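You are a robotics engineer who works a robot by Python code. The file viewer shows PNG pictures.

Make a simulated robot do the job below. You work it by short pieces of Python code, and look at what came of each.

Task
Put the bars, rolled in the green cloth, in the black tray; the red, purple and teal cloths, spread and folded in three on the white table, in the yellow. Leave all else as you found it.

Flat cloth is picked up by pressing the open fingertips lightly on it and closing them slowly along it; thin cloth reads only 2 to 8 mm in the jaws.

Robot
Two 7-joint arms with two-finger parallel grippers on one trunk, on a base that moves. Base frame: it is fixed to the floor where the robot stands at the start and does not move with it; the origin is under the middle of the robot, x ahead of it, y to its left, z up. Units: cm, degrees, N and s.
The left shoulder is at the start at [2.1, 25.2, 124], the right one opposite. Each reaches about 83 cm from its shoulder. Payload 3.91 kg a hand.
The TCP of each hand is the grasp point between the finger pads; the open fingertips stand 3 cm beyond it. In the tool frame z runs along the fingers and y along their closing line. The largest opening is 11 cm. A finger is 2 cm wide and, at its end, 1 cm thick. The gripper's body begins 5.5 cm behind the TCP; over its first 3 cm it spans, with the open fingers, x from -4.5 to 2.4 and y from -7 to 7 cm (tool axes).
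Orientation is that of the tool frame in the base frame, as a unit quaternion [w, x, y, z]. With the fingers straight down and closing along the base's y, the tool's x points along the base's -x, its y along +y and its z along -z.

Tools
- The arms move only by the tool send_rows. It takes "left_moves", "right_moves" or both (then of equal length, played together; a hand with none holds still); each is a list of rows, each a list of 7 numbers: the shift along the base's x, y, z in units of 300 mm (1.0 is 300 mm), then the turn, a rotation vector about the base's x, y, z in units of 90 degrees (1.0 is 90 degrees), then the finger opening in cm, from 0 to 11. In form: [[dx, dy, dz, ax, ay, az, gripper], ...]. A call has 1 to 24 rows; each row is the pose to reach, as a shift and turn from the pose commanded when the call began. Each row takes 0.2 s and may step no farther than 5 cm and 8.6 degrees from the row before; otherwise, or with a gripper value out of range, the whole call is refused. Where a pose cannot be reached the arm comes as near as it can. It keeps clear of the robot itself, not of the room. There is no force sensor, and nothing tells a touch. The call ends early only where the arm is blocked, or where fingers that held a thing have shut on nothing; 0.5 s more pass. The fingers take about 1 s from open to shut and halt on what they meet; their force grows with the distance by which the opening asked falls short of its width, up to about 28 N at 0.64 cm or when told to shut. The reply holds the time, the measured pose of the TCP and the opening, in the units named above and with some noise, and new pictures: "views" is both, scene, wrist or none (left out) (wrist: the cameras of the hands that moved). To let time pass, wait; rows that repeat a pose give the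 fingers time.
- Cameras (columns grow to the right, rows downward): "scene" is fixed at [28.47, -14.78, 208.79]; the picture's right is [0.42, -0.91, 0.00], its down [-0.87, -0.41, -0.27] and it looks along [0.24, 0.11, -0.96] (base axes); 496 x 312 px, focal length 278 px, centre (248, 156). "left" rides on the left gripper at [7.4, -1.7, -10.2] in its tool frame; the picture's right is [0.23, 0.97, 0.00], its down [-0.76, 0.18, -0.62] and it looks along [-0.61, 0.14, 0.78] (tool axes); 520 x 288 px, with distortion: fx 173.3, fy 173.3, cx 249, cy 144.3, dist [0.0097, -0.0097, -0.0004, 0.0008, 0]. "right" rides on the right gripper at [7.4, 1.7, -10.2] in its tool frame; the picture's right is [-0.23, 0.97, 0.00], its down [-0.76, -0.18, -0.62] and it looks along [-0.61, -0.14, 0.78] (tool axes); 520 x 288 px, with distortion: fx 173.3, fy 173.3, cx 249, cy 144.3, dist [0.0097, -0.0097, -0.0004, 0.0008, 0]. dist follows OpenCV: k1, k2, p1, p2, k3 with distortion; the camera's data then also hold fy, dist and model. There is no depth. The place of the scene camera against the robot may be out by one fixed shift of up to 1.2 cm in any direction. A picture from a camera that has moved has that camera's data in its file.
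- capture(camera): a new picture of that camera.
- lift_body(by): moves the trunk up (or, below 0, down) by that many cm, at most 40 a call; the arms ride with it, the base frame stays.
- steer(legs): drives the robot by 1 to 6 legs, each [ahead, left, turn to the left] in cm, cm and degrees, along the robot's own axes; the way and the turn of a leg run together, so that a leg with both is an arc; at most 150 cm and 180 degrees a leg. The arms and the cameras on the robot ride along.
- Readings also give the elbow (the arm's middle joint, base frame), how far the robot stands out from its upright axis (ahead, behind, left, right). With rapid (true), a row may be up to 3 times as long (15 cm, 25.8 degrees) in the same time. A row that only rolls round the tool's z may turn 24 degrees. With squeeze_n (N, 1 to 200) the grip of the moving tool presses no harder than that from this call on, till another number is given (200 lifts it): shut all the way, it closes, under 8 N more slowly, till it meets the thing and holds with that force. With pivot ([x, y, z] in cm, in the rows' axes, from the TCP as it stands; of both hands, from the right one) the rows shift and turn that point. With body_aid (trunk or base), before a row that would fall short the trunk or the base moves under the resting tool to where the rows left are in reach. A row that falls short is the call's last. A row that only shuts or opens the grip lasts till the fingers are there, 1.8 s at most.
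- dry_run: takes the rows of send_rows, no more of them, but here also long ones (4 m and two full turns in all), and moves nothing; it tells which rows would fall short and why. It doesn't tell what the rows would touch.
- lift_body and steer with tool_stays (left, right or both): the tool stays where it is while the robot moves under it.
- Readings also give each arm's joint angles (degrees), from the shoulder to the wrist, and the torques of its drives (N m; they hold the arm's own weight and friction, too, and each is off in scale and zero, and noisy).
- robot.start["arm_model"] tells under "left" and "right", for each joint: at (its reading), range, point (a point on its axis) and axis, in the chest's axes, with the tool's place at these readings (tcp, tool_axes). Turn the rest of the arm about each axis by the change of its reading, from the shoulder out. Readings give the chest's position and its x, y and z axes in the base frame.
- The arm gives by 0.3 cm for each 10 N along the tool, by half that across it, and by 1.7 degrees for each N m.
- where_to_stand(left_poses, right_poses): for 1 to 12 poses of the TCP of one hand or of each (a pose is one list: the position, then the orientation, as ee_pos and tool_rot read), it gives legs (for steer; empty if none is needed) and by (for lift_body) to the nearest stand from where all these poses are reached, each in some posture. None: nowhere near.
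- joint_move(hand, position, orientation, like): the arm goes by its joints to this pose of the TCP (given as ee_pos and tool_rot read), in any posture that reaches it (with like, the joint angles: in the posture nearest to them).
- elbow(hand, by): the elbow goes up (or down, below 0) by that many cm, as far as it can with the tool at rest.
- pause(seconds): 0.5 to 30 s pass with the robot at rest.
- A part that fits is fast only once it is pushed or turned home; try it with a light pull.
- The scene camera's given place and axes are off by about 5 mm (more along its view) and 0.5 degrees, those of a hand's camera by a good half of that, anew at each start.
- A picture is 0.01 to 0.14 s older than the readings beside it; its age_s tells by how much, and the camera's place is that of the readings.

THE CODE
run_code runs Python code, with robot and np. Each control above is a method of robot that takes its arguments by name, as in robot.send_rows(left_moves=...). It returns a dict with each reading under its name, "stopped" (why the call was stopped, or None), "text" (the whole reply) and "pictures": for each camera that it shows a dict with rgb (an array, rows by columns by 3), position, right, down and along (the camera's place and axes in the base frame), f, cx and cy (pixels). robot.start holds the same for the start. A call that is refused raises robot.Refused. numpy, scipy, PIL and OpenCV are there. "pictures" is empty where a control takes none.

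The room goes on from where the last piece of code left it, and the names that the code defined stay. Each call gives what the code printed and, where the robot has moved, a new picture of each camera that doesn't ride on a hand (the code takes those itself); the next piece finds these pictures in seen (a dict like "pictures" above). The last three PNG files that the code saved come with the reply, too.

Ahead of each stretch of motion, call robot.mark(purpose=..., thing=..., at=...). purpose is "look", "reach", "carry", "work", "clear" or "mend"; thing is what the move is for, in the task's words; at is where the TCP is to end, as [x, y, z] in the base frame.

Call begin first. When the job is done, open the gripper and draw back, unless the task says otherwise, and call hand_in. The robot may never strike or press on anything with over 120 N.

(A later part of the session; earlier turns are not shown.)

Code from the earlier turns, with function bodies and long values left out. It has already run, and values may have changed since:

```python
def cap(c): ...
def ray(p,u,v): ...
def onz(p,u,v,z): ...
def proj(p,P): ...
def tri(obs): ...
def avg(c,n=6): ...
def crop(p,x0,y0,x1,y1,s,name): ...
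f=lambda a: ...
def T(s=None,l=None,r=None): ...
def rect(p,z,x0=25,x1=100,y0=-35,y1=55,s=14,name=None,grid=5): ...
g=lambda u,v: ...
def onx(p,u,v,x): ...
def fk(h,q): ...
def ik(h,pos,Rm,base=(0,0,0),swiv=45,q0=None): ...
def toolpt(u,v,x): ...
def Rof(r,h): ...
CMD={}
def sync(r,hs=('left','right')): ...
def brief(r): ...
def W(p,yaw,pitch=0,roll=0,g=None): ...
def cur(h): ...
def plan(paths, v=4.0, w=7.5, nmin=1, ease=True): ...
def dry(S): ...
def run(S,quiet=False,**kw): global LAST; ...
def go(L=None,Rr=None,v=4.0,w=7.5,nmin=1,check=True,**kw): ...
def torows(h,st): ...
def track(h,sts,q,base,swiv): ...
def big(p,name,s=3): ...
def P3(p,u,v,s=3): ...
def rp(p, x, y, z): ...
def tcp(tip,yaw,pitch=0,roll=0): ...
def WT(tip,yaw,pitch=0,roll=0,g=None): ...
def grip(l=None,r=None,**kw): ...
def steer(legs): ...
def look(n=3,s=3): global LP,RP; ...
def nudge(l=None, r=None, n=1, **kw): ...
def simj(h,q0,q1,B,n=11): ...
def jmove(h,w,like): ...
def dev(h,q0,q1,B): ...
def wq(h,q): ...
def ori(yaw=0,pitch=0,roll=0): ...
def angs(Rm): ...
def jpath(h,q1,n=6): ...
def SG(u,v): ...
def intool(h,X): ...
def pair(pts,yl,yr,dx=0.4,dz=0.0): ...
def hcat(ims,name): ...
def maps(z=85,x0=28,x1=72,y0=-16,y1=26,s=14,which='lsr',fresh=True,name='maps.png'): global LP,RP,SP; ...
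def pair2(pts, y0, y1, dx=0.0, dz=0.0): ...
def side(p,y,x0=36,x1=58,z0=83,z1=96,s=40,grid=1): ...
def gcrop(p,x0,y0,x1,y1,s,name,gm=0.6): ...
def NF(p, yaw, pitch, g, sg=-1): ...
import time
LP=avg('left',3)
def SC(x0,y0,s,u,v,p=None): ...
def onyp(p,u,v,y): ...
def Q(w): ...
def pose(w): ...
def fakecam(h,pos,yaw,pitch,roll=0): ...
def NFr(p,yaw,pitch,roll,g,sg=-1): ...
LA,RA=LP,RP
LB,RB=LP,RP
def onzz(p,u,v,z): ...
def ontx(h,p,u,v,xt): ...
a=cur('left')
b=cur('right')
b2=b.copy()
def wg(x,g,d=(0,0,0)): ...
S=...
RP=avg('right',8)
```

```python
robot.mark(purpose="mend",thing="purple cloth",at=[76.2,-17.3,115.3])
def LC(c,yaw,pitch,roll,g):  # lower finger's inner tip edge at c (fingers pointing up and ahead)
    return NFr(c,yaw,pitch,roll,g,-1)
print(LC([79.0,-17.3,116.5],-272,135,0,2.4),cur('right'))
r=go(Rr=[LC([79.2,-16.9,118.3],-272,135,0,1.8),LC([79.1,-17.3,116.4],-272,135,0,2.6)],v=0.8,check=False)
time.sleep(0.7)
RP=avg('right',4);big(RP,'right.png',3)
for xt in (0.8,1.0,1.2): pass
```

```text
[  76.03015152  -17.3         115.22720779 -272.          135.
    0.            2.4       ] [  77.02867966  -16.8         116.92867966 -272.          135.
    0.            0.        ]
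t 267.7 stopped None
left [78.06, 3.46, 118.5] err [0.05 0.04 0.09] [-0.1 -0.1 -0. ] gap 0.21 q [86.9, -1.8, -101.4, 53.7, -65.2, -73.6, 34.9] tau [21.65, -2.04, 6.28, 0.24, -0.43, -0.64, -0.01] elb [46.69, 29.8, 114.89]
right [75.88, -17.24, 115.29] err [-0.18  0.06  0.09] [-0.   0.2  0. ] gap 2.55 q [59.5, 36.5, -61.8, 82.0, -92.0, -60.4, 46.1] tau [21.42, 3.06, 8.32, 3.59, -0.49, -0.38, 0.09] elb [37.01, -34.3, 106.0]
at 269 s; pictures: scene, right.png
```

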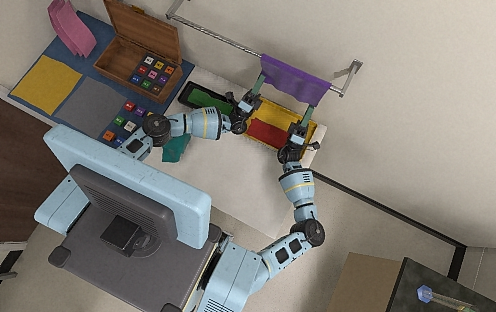

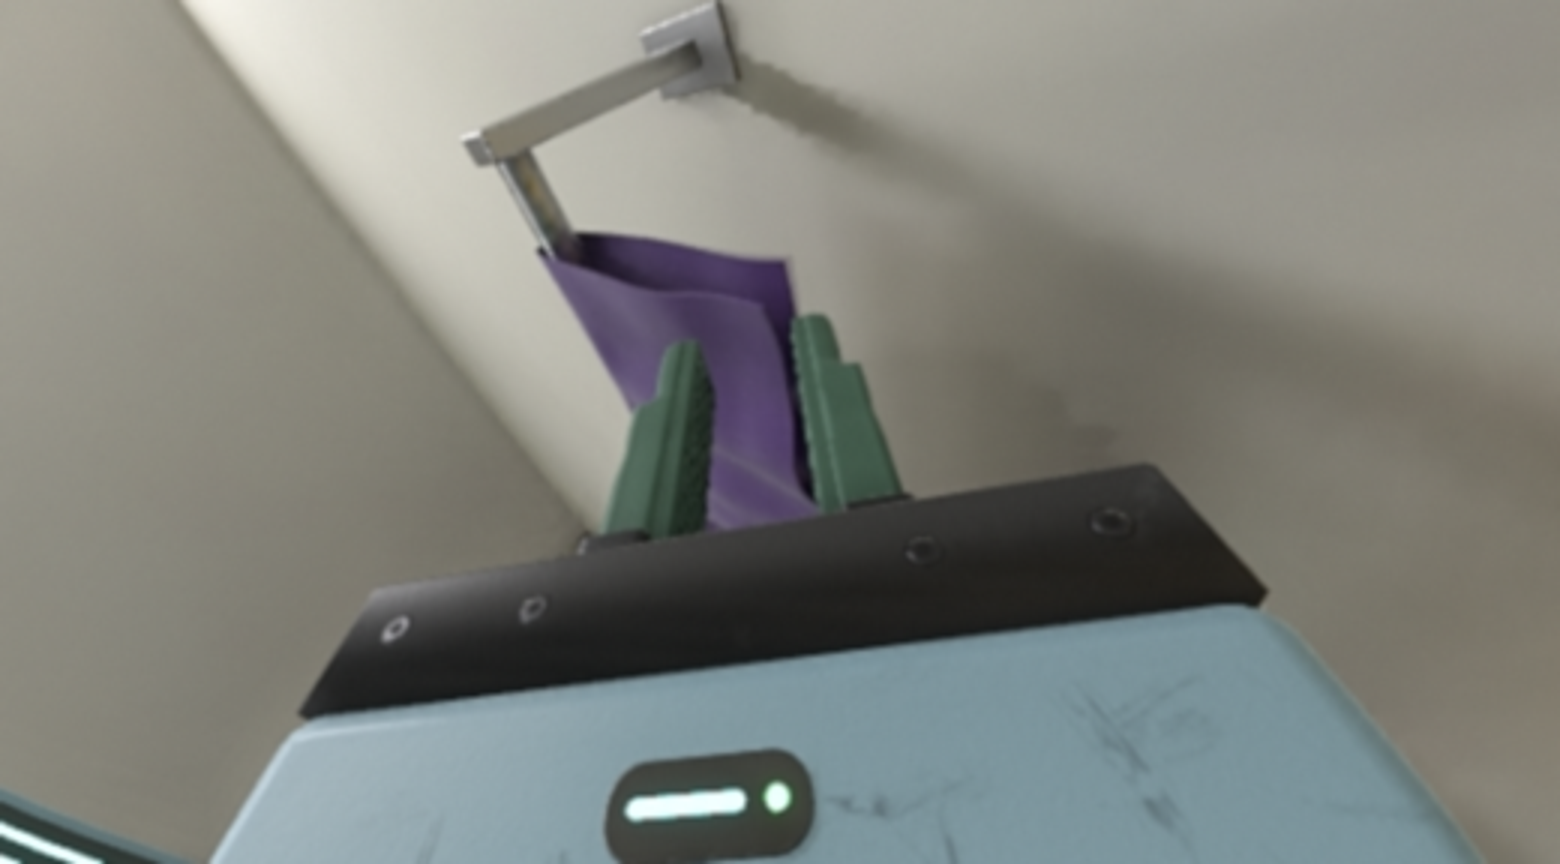

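```python
RC=RP
print('front',tri([P3(RA,210,511),P3(RB,747,241),P3(RC,763,302)]),onyp(*P3(RC,763,302),-18.2))
print('back',tri([P3(RA,130,508),P3(RB,762,208),P3(RC,788,258)]),onyp(*P3(RC,788,258),-18.5))
for z in (116.8,117.1): print(z,'front hem',[onzz(RC,u,v,z) for u,v in((763,302),(776,335),(787,380),(791,430))])
for z in (117.6,118.3): print(z,'back hem',[onzz(RC,u,v,z) for u,v in((788,258),(793,290),(797,315))])
print('tip corner',ontx('right',RC,794,318,1.0))
```

```text
front (array([ 78.99, -18.29, 117.13]), [0.12, 0.08, 0.2]) [ 79.4 -18.2 117.7]
back (array([ 81.32, -18.54, 118.32]), [0.04, 0.07, 0.1]) [ 81.6 -18.5 118.5]
116.8 front hem [array([ 78.7, -18.7, 116.8]), array([ 78.8, -17.6, 116.8]), array([ 78.8, -16. , 116.8]), array([ 78.4, -14.3, 116.8])]
117.1 front hem [array([ 78.9, -18.5, 117.1]), array([ 79.1, -17.4, 117.1]), array([ 79. , -15.8, 117.1]), array([ 78.7, -14. , 117.1])]
117.6 back hem [array([ 80.7, -19. , 117.6]), array([ 80.6, -18. , 117.6]), array([ 80.6, -17.1, 117.6])]
118.3 back hem [array([ 81.4, -18.6, 118.3]), array([ 81.3, -17.5, 118.3]), array([ 81.2, -16.7, 118.3])]
tip corner [1.   1.41 2.5 ]
at 269 s; pictures: none, as the robot has not moved
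```

```python
robot.mark(purpose="reach",thing="purple cloth",at=[77.2,-17.2,116.9])
r=go(Rr=[LC([79.75,-17.2,116.7],-272,135,0,2.6),LC([79.8,-17.2,117.9],-272,135,0,2.6),LC([79.7,-17.2,118.8],-272,135,0,2.0),LC([79.3,-17.2,119.0],-272,135,0,0)],v=0.6,check=False)
RP=avg('right',4);big(RP,'right.png',3);gcrop(RP,215,70,295,135,14,'r.png')
```

```text
t 270.7 stopped None
left [78.05, 3.46, 118.51] err [0.04 0.04 0.1 ] [-0.1 -0.1 -0. ] gap 0.21 q [86.9, -1.8, -101.4, 53.7, -65.2, -73.6, 34.9] tau [21.46, -2.02, 6.17, -0.04, -0.45, -0.6, -0.01] elb [46.69, 29.8, 114.89]
right [77.03, -17.09, 117.02] err [-0.15  0.11  0.14] [ 0.1  0.2 -0.1] gap 0.17 q [61.5, 35.6, -60.9, 80.9, -91.0, -58.3, 45.7] tau [22.38, 3.4, 8.67, 3.17, -0.51, -0.39, 0.1] elb [37.81, -33.91, 106.6]
at 271 s; pictures: scene, right.png, r.png
```

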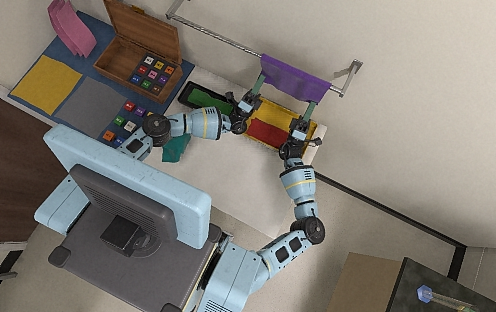

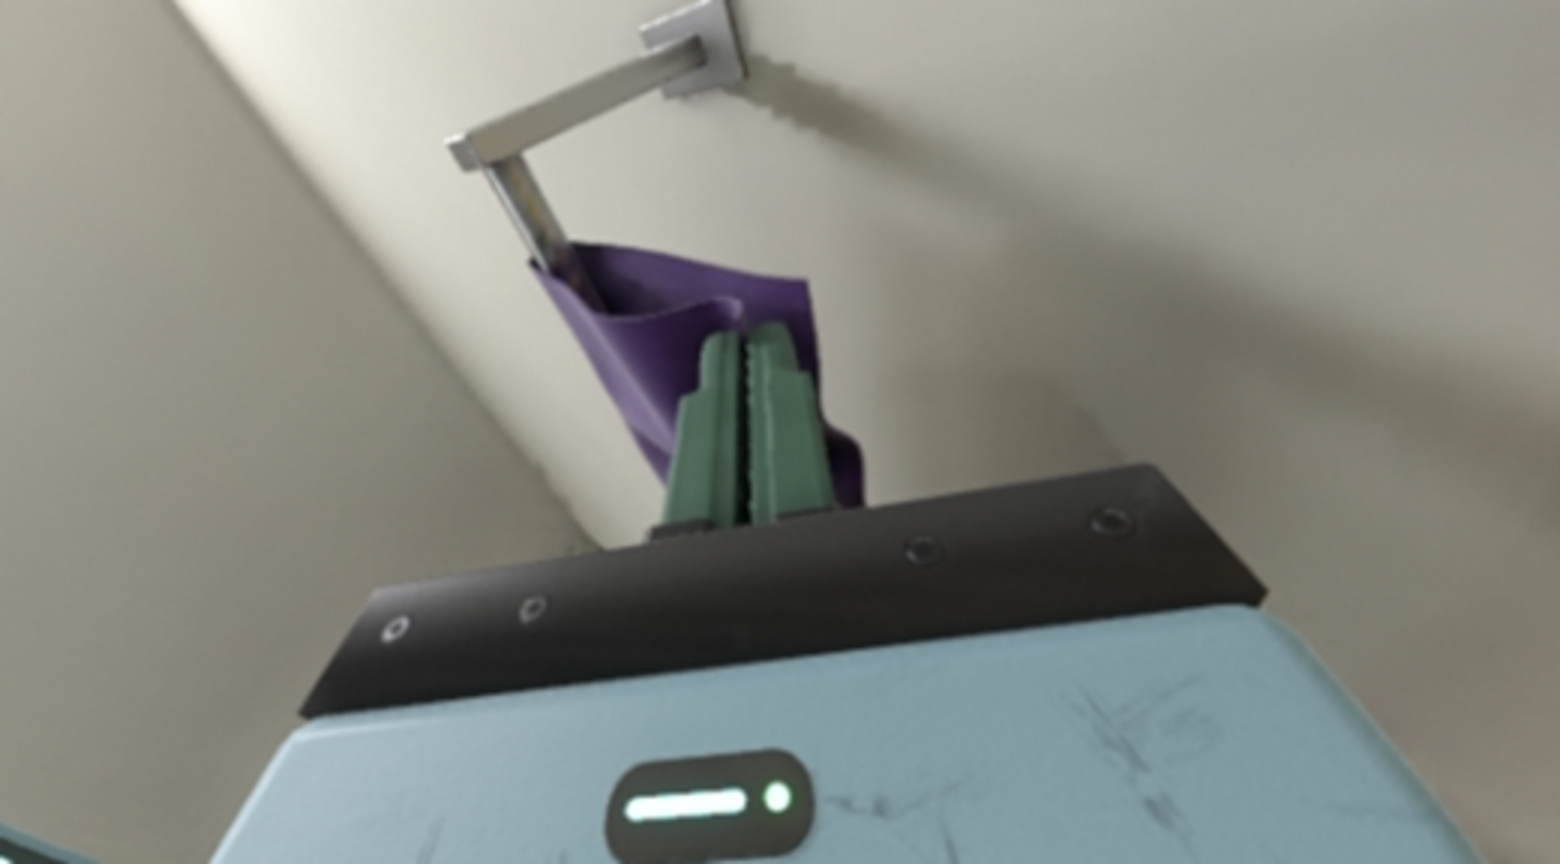

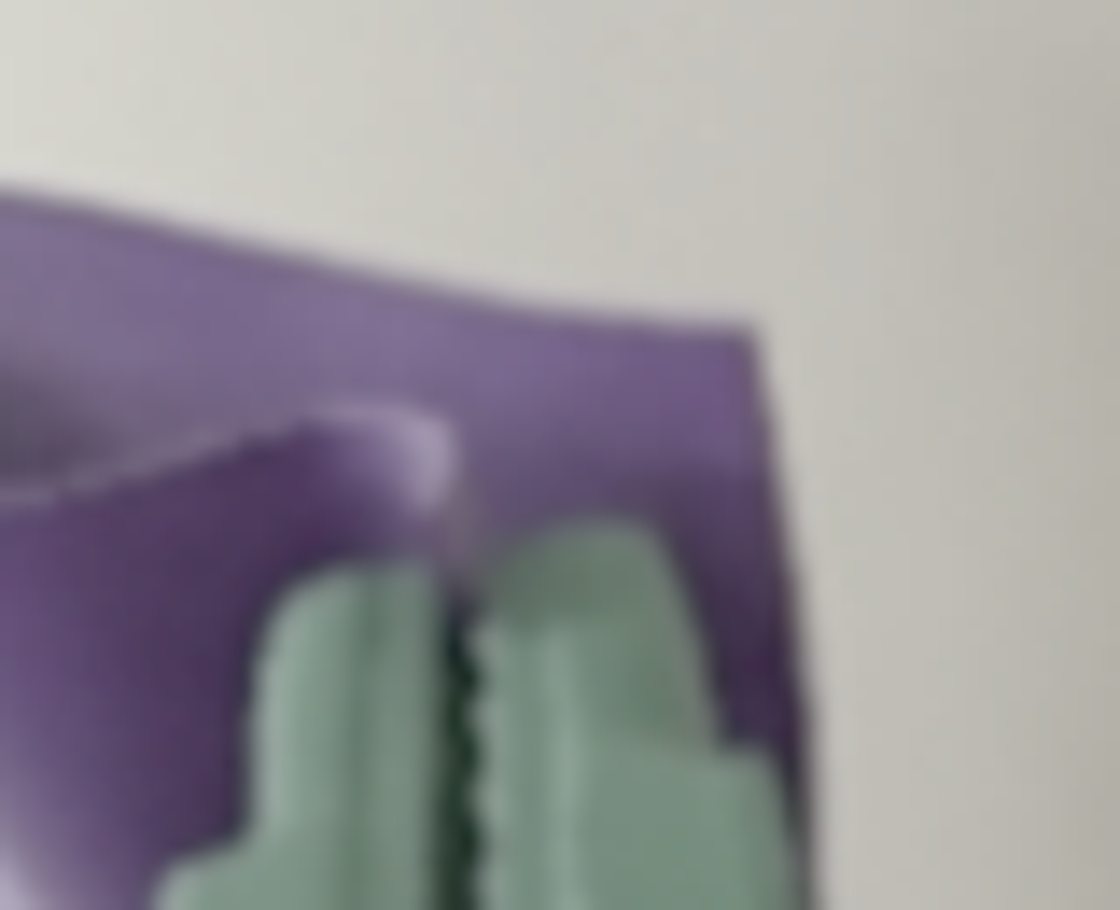

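```python
robot.mark(purpose="carry",thing="purple cloth",at=[63,11,119])
for yl in (11,13,16):
    L=[WT([70,3.0,121.3],269,95,-7),WT([57,4.5,121.5],270,42,-2),WT([59,(4.5+yl)/2+1,119.5],270,30),WT([64.5,yl,116.5],270,25)]
    Rr=[WT([69.9,-17.2,120.6],-271,95),WT([57.4,-15.8,121.5],-270,42),WT([59.4,(4.5+yl)/2+1-20.5,119.8],-270,30),WT([64.9,yl-20.7,117.3],-270,25)]
    S=plan({'left':L,'right':Rr},[2.6,2.6,2.2,1.8],7)
    if dry(S): r=run(S);break
time.sleep(1.5)
look(1);SP=cap('scene');gcrop(SP,200,100,300,180,10,'s.png',0.8)
```

```text
dry 20 rows: every row is in reach
t 275.2 stopped None
left [63.15, 11.08, 119.33] err [-0.08  0.08  0.11] [ 0.3 -0.1 -0. ] gap 0.21 q [110.7, 15.8, -79.1, 94.7, 74.5, -97.4, -13.9] tau [18.64, 0.51, 7.94, -1.25, -0.44, 0.07, -0.02] elb [47.21, 39.99, 129.49]
right [63.47, -9.61, 120.09] err [-0.16  0.09  0.07] [-0.2 -0.2 -0.1] gap 0.17 q [106.0, 39.5, -71.5, 106.9, 75.3, -99.2, -26.3] tau [20.13, 1.1, 9.21, -0.74, -0.44, 0.29, 0.06] elb [42.59, -35.58, 126.82]
at 278 s; pictures: scene, left.png, right.png, s.png
```

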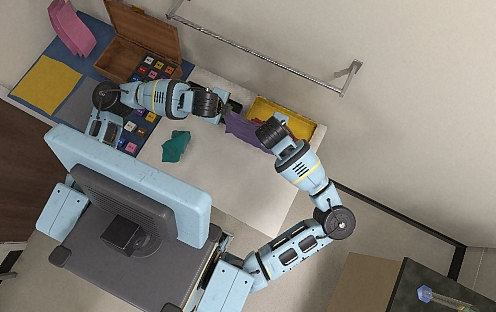

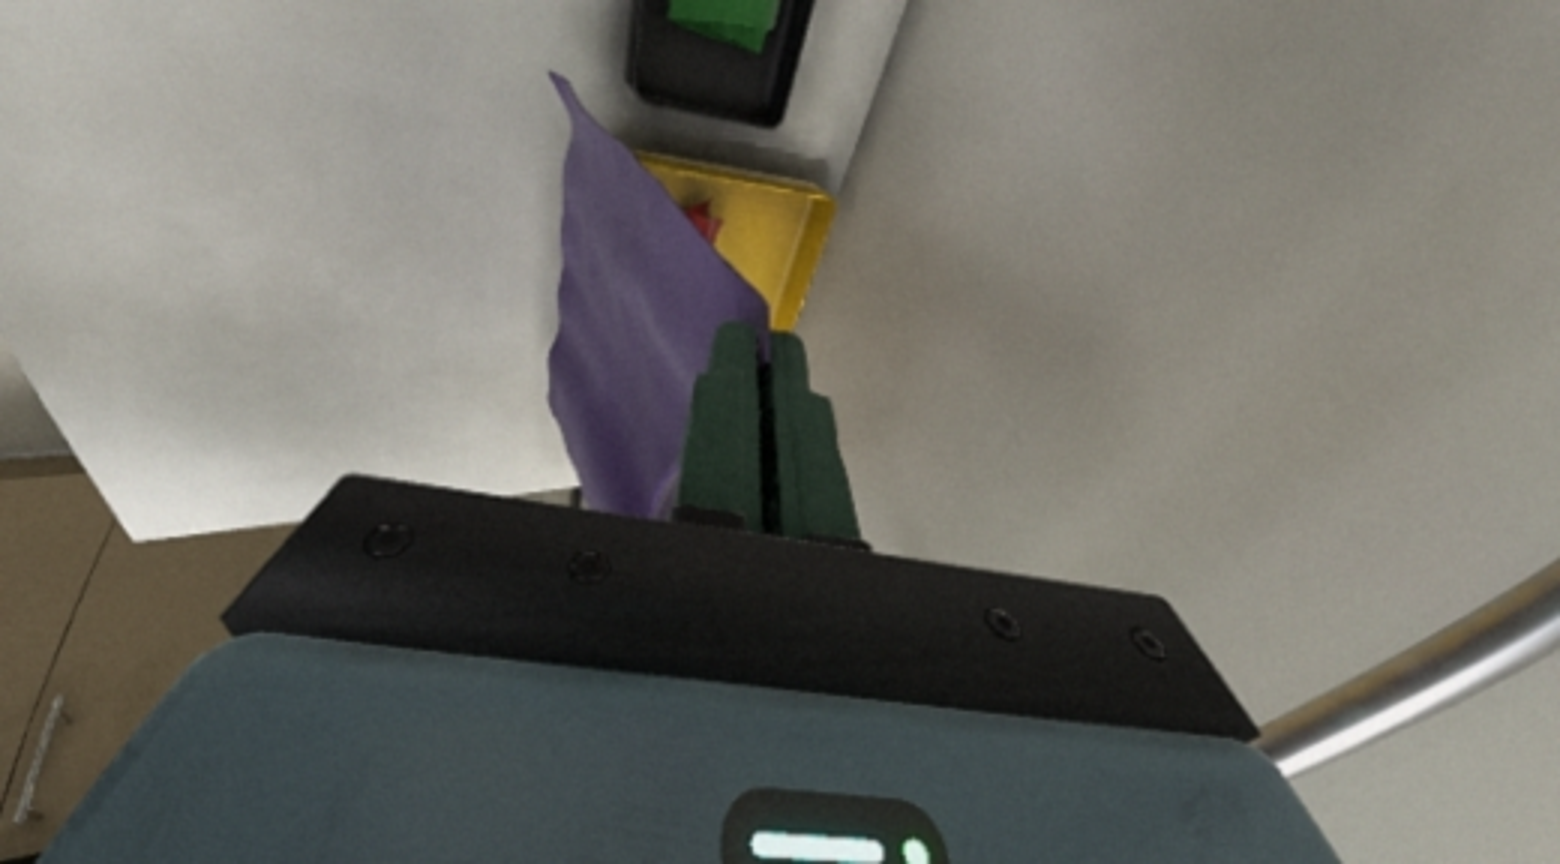

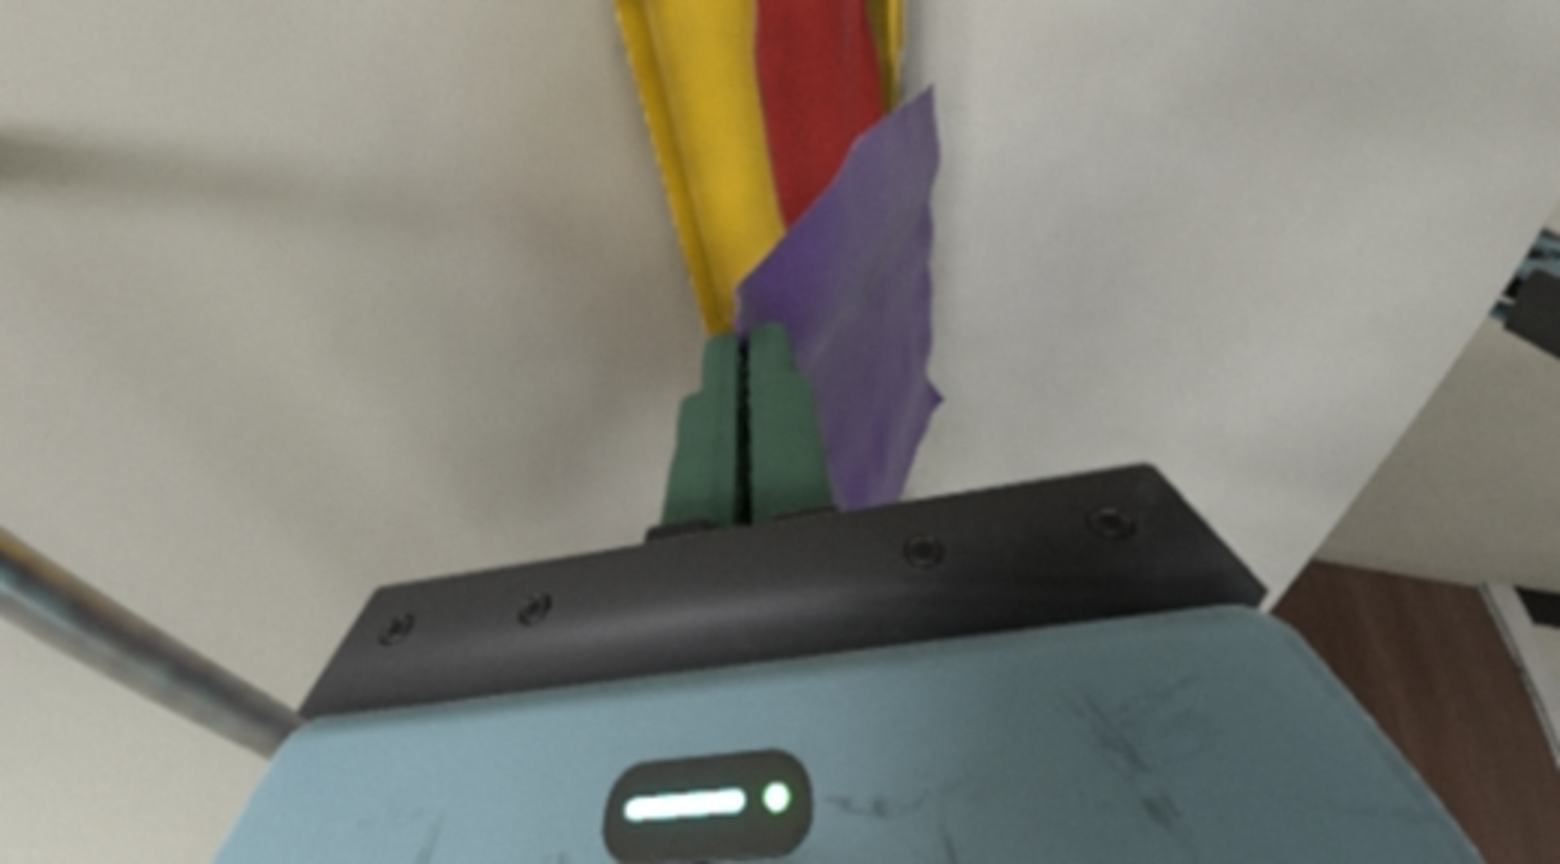

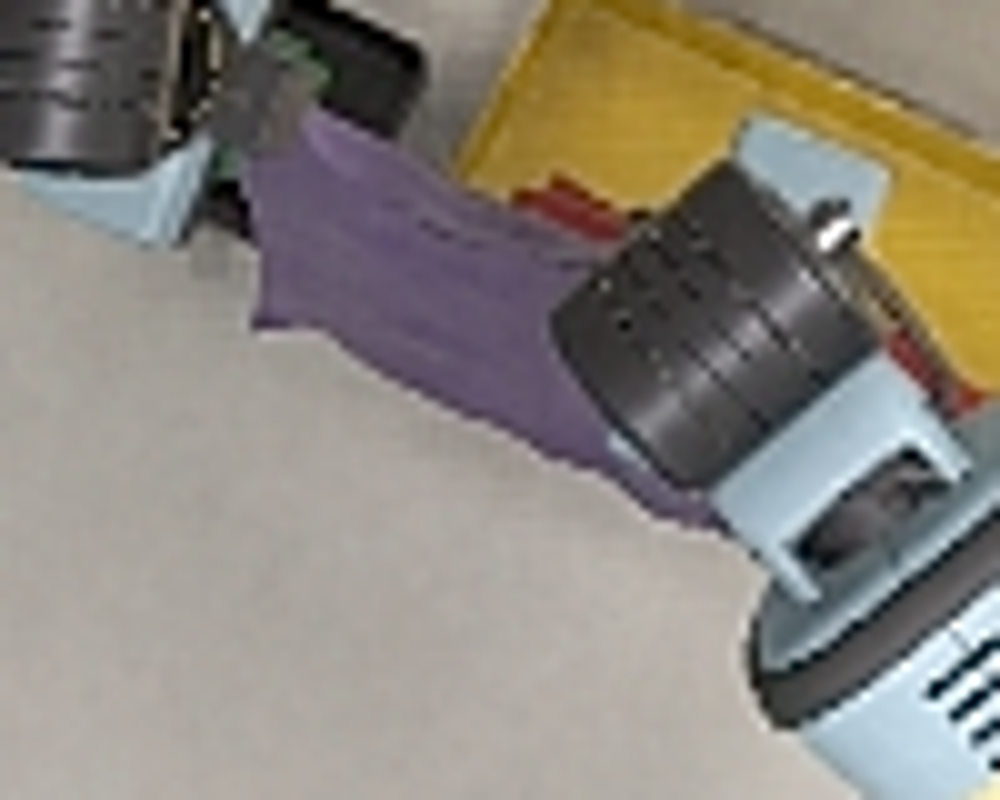

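```python
a=tri([P3(LP,549,71),P3(RP,944,399)]);b=tri([P3(LP,548,403),P3(RP,932,85)]);print(a,b,tri([P3(LP,549,71),SC(200,100,10,252,326)]))
```

```text
(array([63.73, 13.3 , 88.08]), [0.29, 0.29]) (array([ 63.88, -11.47,  88.97]), [0.77, 0.77]) (array([63.47, 13.43, 90.22]), [0.39, 0.39])
at 278 s; pictures: none, as the robot has not moved
```

```python
robot.mark(purpose="carry",thing="purple cloth",at=[36.3,11,88.8])
pts=[(65.3,114.3,22),(61.3,110,20),(52,100.5,13),(42.3,91,3),(38.5,87.3,-2),(36.3,85.8,-4)]
dxs=[0.4,0.4,0.2,-0.1,-0.4,-0.7];dzs=[0.8,0.8,0.6,0.3,0,-0.2]
L=[WT([x,11,z],270,p) for x,z,p in pts];Rr=[WT([x+dx,-9.9,z+dz],-270,p) for (x,z,p),dx,dz in zip(pts,dxs,dzs)]
r=go(L=L,Rr=Rr,v=[1.8,2.5,3,3,2,1.3],w=7)
robot.mark(purpose="clear",thing="purple cloth",at=[38,11,91])
r=go(L=[WT([35.8,11,86.5],270,-3,0,3.5),WT([37.5,11,88.5],270,-2,0,6)],Rr=[WT([35.5,-9.9,86.3],-270,-3,0,3.5),WT([37.7,-9.9,88.3],-270,-2,0,6)],v=1.2)
look(3);maps(85,28,72,-20,22,s=14)
```

```text
dry 18 rows: every row is in reach
t 282.6 stopped None
left [36.45, 11.08, 88.9] err [-0.06  0.08  0.11] [ 0.1  0.1 -0. ] gap 0.21 q [76.6, 17.9, -99.1, 122.5, 64.4, -88.3, 16.3] tau [13.82, -0.98, 6.64, 2.67, 0.2, -0.09, -0.04] elb [43.99, 41.2, 109.59]
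right [35.68, -9.83, 88.67] err [-0.13  0.07  0.08] [-0.1 -0.2  0. ] gap 0.17 q [68.4, 50.5, -93.5, 138.8, 57.4, -87.3, 0.1] tau [11.82, 3.38, 6.45, 3.76, 0.13, 0.14, 0.0] elb [34.69, -40.42, 110.88]
dry 5 rows: every row is in reach
t 284.2 stopped None
left [37.61, 11.04, 91.65] err [0.01 0.04 0.15] [-0.2  0.1  0. ] gap 6.09 q [79.4, 18.1, -96.5, 124.4, 66.5, -90.6, 17.0] tau [13.58, -1.08, 6.63, 2.75, 0.01, -0.07, 0.01] elb [44.7, 41.3, 111.19]
right [37.69, -9.87, 91.44] err [-0.11  0.03  0.14] [ 0.2  0.  -0. ] gap 5.84 q [71.9, 50.9, -90.2, 139.6, 61.6, -89.0, -0.8] tau [12.69, 3.26, 6.18, 3.58, -0.1, 0.07, 0.15] elb [35.41, -40.61, 112.39]
at 284 s; pictures: scene, left.png, right.png, maps.png
```

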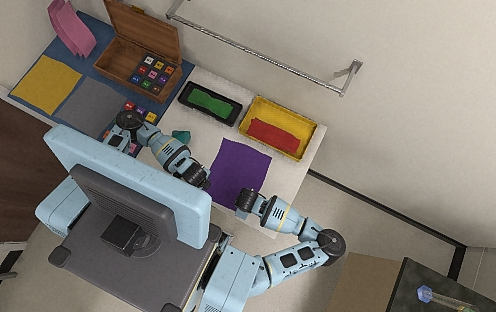

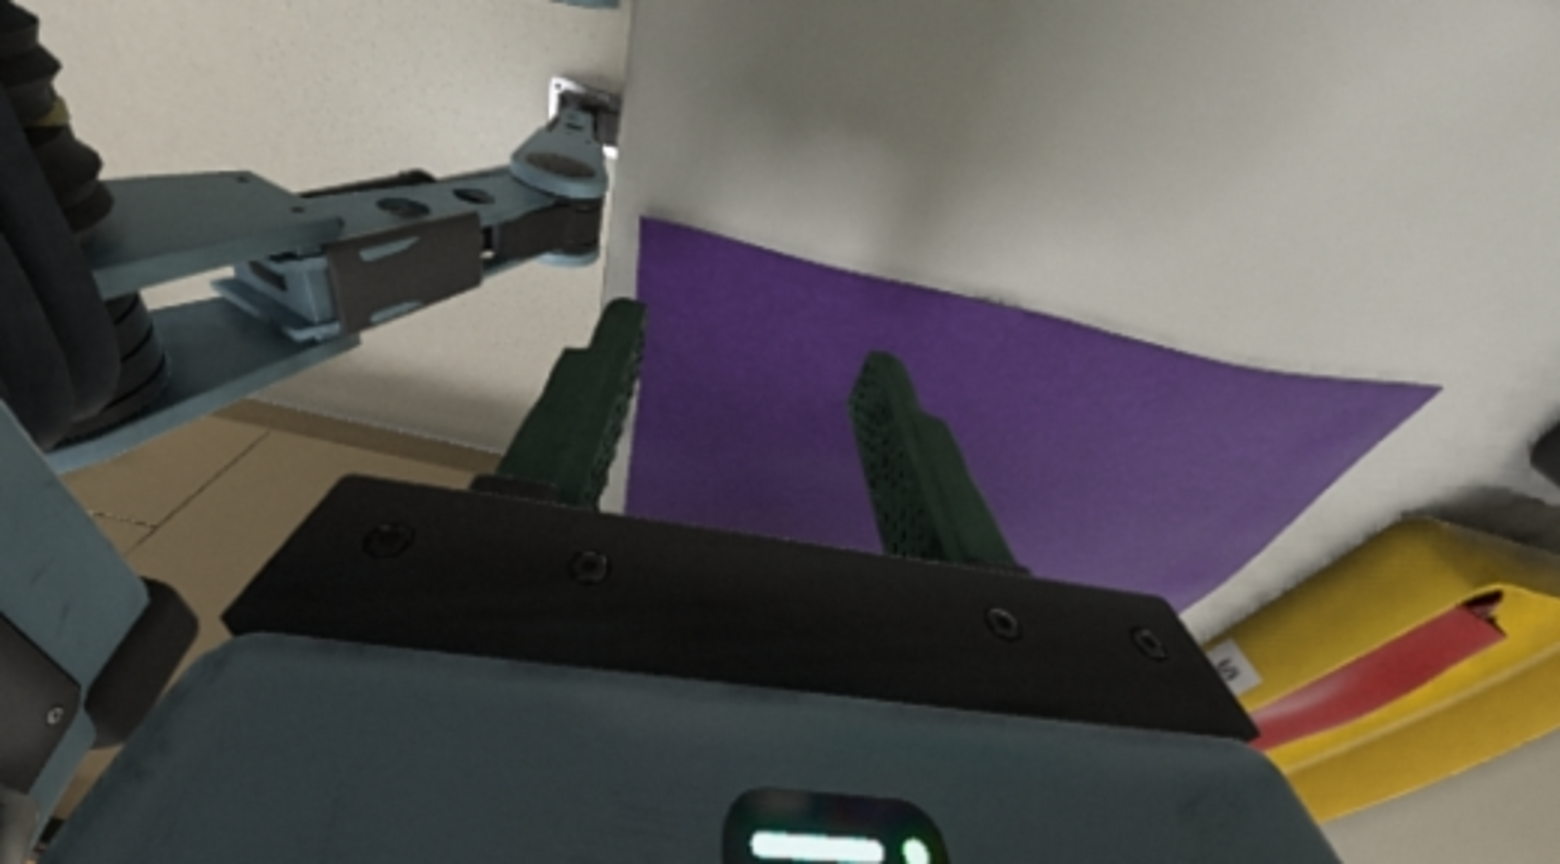

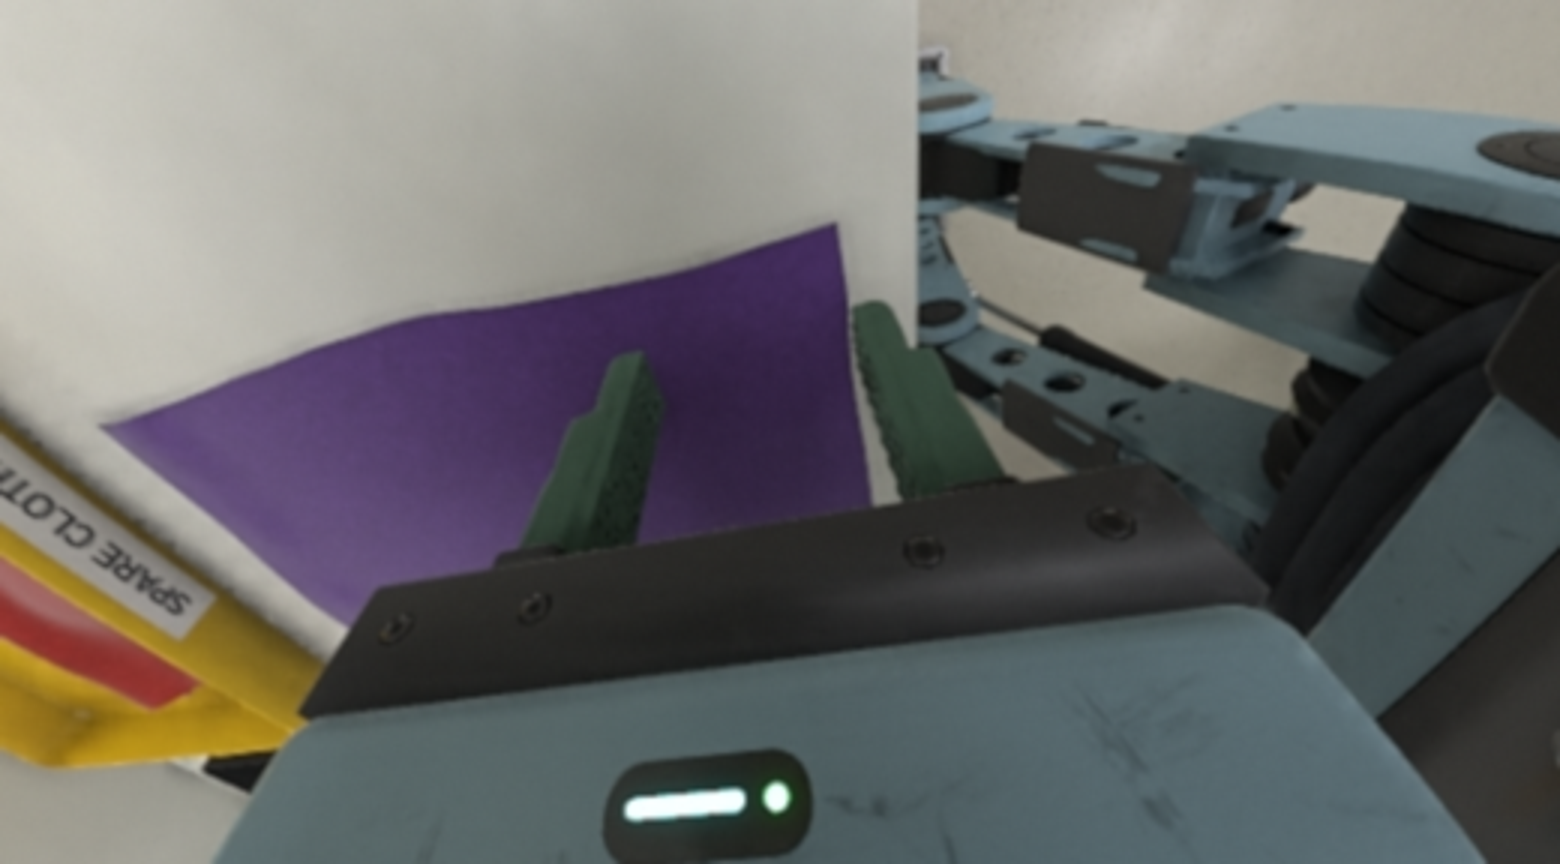

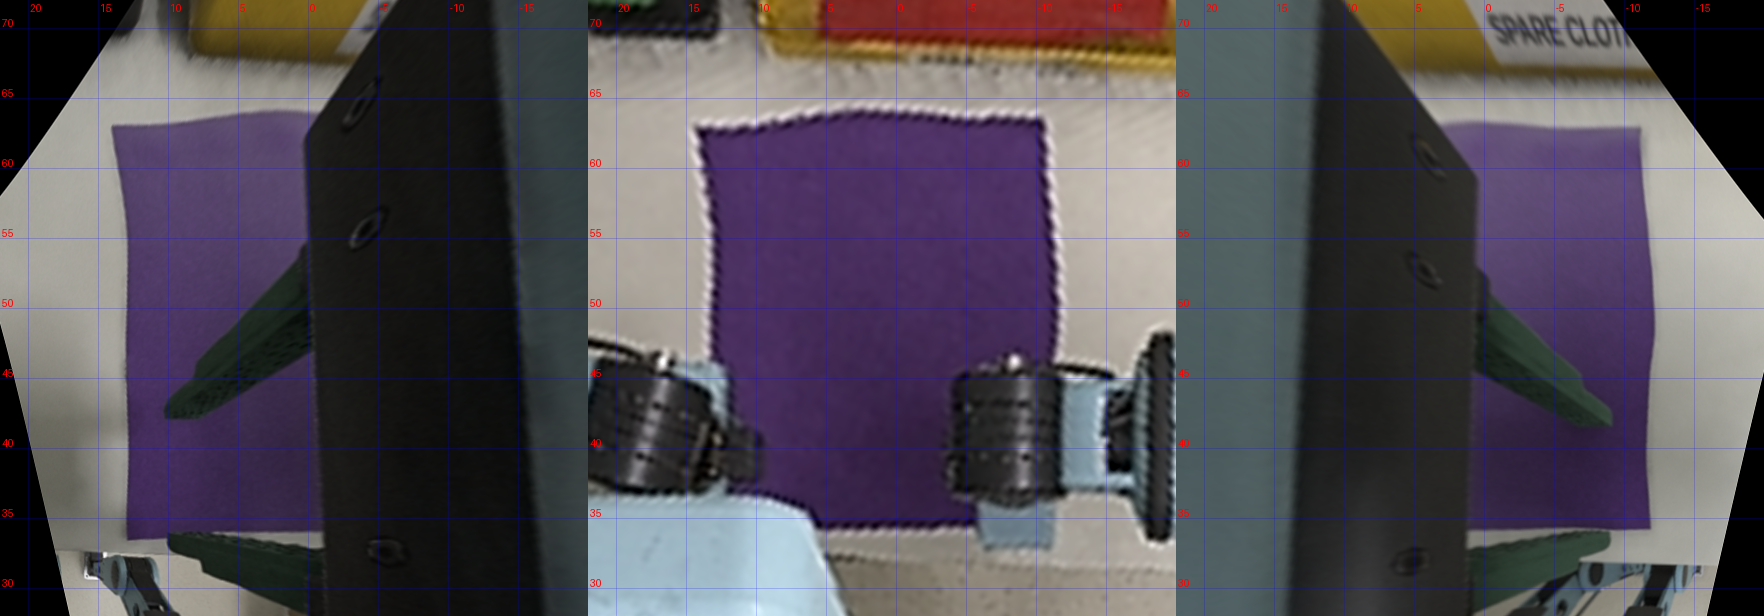

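```python
for h,d in(('left',(-0.08,0.09,0.15)),('right',(-0.2,0.02,0.1))): CMD[h]=(CMD[h][0]+d,CMD[h][1])
robot.mark(purpose="reach",thing="purple cloth",at=[53.3,11.2,87.85])
L=[WT([46,11.1,89],270,0,0,6.1),WT([52.6,11.2,86.6],270,0,0,6.1),WT([53.3,11.2,84.85],270,0,0,6.1)]
Rr=[WT([46,-10,88.8],-270,0,0,6.1),WT([52.7,-10,86.4],-270,0,0,6.1),WT([53.4,-10,84.68],-270,0,0,6.1)]
r=go(L=L,Rr=Rr,v=[3,2.5,0.8])
maps(85,42,68,-18,18,s=17)
```

```text
dry 9 rows: every row is in reach
t 286.6 stopped None
left [53.36, 11.15, 88.03] err [ 0.06 -0.05  0.18] [0.1 0.1 0. ] gap 6.09 q [81.7, 16.6, -94.2, 94.7, 69.5, -82.0, -10.1] tau [16.15, -1.48, 6.45, 1.49, -0.02, -0.04, 0.03] elb [45.4, 40.39, 112.39]
right [53.48, -9.94, 87.83] err [0.08 0.06 0.15] [-0.   0.3  0.1] gap 5.95 q [76.2, 42.0, -87.5, 107.5, 67.2, -81.8, -23.0] tau [16.78, 2.29, 6.87, 1.74, -0.15, 0.24, 0.14] elb [39.31, -36.69, 112.39]
at 287 s; pictures: scene, maps.png
```

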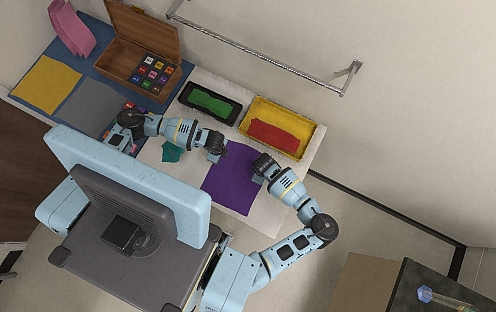

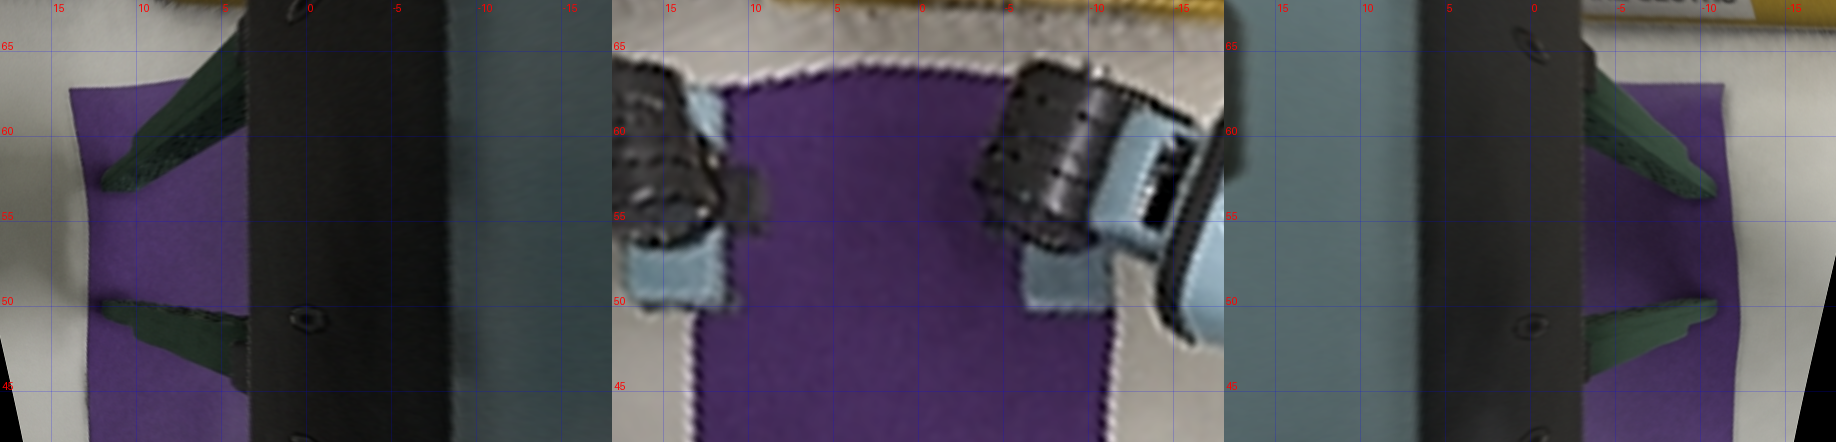

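```python
r=nudge(l=(-1.4,0,0.05,0),r=(-1.4,0,0.05,0),n=11)
look(3)
print([onz(*P3(p,u,v),85.1).round(1) for p,u,v in()])
```

```text
t 289.3 stopped None
left [52.03, 11.09, 88.04] err [ 0.13 -0.11  0.14] [-0.1 -0.4 -0.1] gap 0.24 q [81.3, 17.3, -94.6, 98.0, 68.2, -82.3, -7.4] tau [15.11, -0.09, 5.97, 1.81, 0.24, -0.37, -0.02] elb [45.29, 40.82, 112.19]
right [52.07, -9.95, 87.89] err [0.07 0.05 0.16] [ 0.1 -0.2 -0.2] gap 0.24 q [75.5, 43.4, -87.7, 111.0, 65.8, -81.8, -20.6] tau [16.38, 3.08, 6.93, 2.44, -0.08, -0.18, 0.19] elb [38.8, -37.3, 112.3]
[]
at 289 s; pictures: scene, left.png, right.png
```

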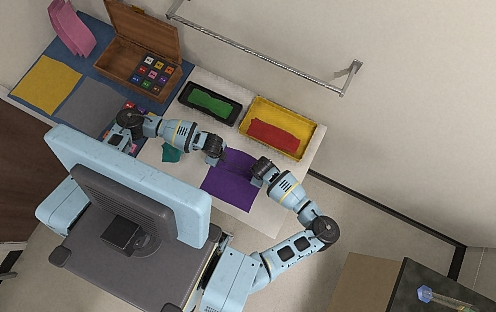

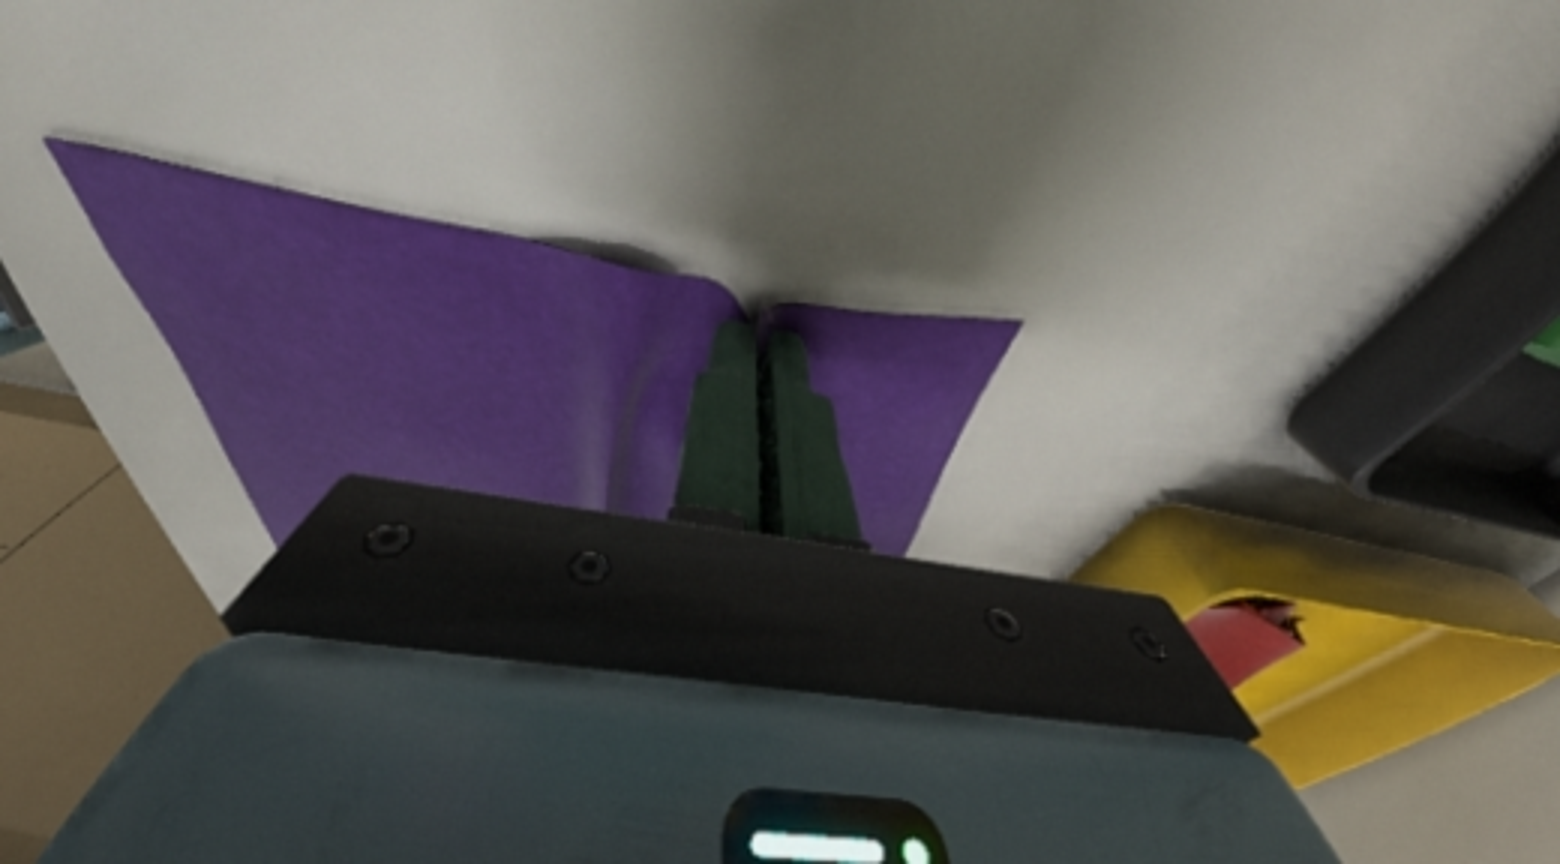

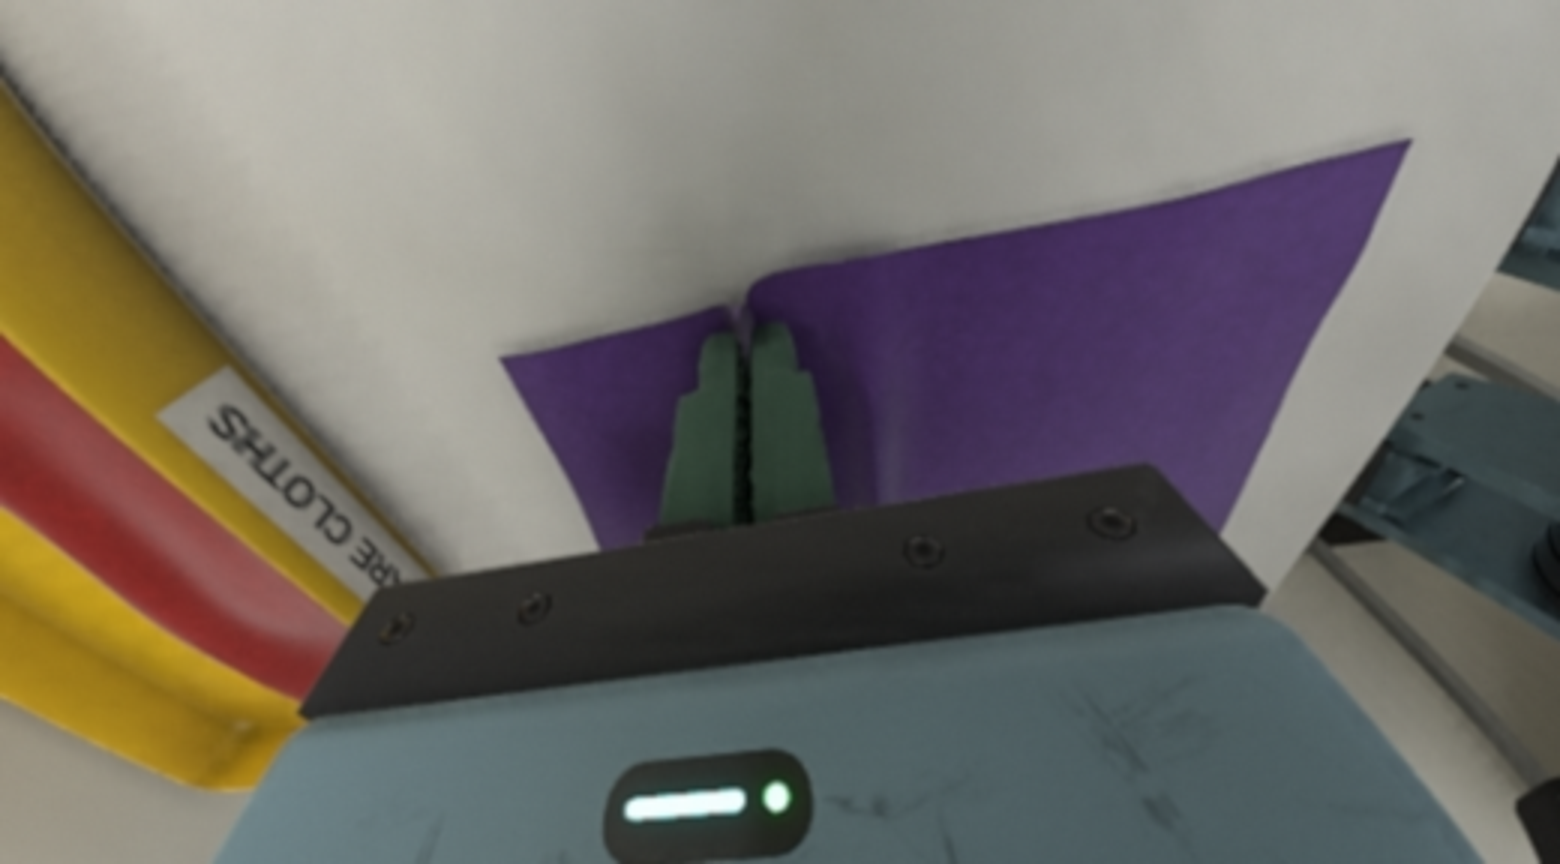

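```python
print([onz(*P3(p,u,v),85.0).round(1) for p,u,v in((LP,44,137),(LP,1023,321),(RP,1412,139),(RP,499,358))])
hcat([gcrop(LP,215,75,295,135,10,None),gcrop(RP,210,75,290,135,10,None)],'c.png')
```

```text
[array([35.1, 13. , 85. ]), array([59.3, 13.7, 85. ]), array([ 36.4, -12.1,  85. ]), array([ 59.1, -11.6,  85. ])]
at 289 s; pictures: c.png
```

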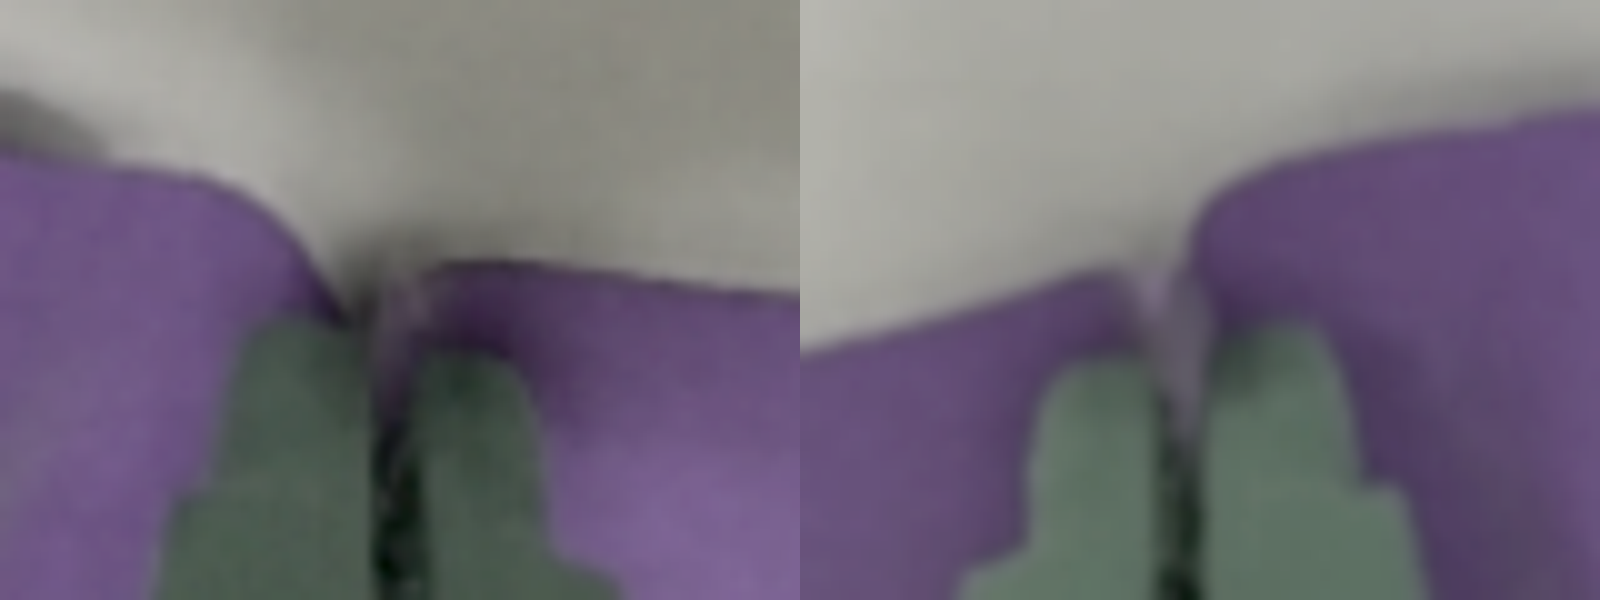

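```python
robot.mark(purpose="work",thing="purple cloth",at=[49,11.3,96.2])
L,Rr=pair2([(52.3,89,0),(55,98,0),(59.8,105.3,0)],(11.2,-10.0),(11.35,-10.15),dx=0.2,dz=-0.3)
r=go(L=L,Rr=Rr,v=[1.5,2.5,2.2],quiet=True)
print(r['left_finger_gap'],r['right_finger_gap'])
time.sleep(0.6);a=cap('left');b=cap('right')
L,Rr=pair2([(59.2,102.8,0),(54,101.0,-3),(51.3,97.5,-8),(48.3,93.1,-14)],(11.35,-10.15),(11.35,-10.15),dx=0.3,dz=-0.6)
r=go(L=L,Rr=Rr,v=[1.5,1.5,1.7,1.7])
look(3)
maps(85.1,42,68,-18,18,s=17,fresh=False,which='lr')
```

```text
dry 11 rows: every row is in reach
0.24 0.24
dry 12 rows: every row is in reach
t 296.2 stopped None
left [49.16, 11.25, 96.13] err [ 0.13 -0.1   0.12] [ 0.  -0.   0.2] gap 0.24 q [85.3, 17.9, -86.5, 99.8, 87.7, -93.1, -8.5] tau [17.35, 0.59, 7.41, 1.34, 0.19, -0.78, -0.01] elb [46.09, 41.09, 114.9]
right [49.4, -10.06, 95.52] err [0.07 0.09 0.11] [ 0.2 -0.4 -0.1] gap 0.24 q [81.2, 43.8, -82.2, 112.4, 86.3, -94.2, -21.5] tau [18.33, 3.81, 8.11, 1.14, -0.13, -0.5, 0.15] elb [39.71, -37.5, 115.19]
at 296 s; pictures: scene, left.png, right.png, maps.png
```

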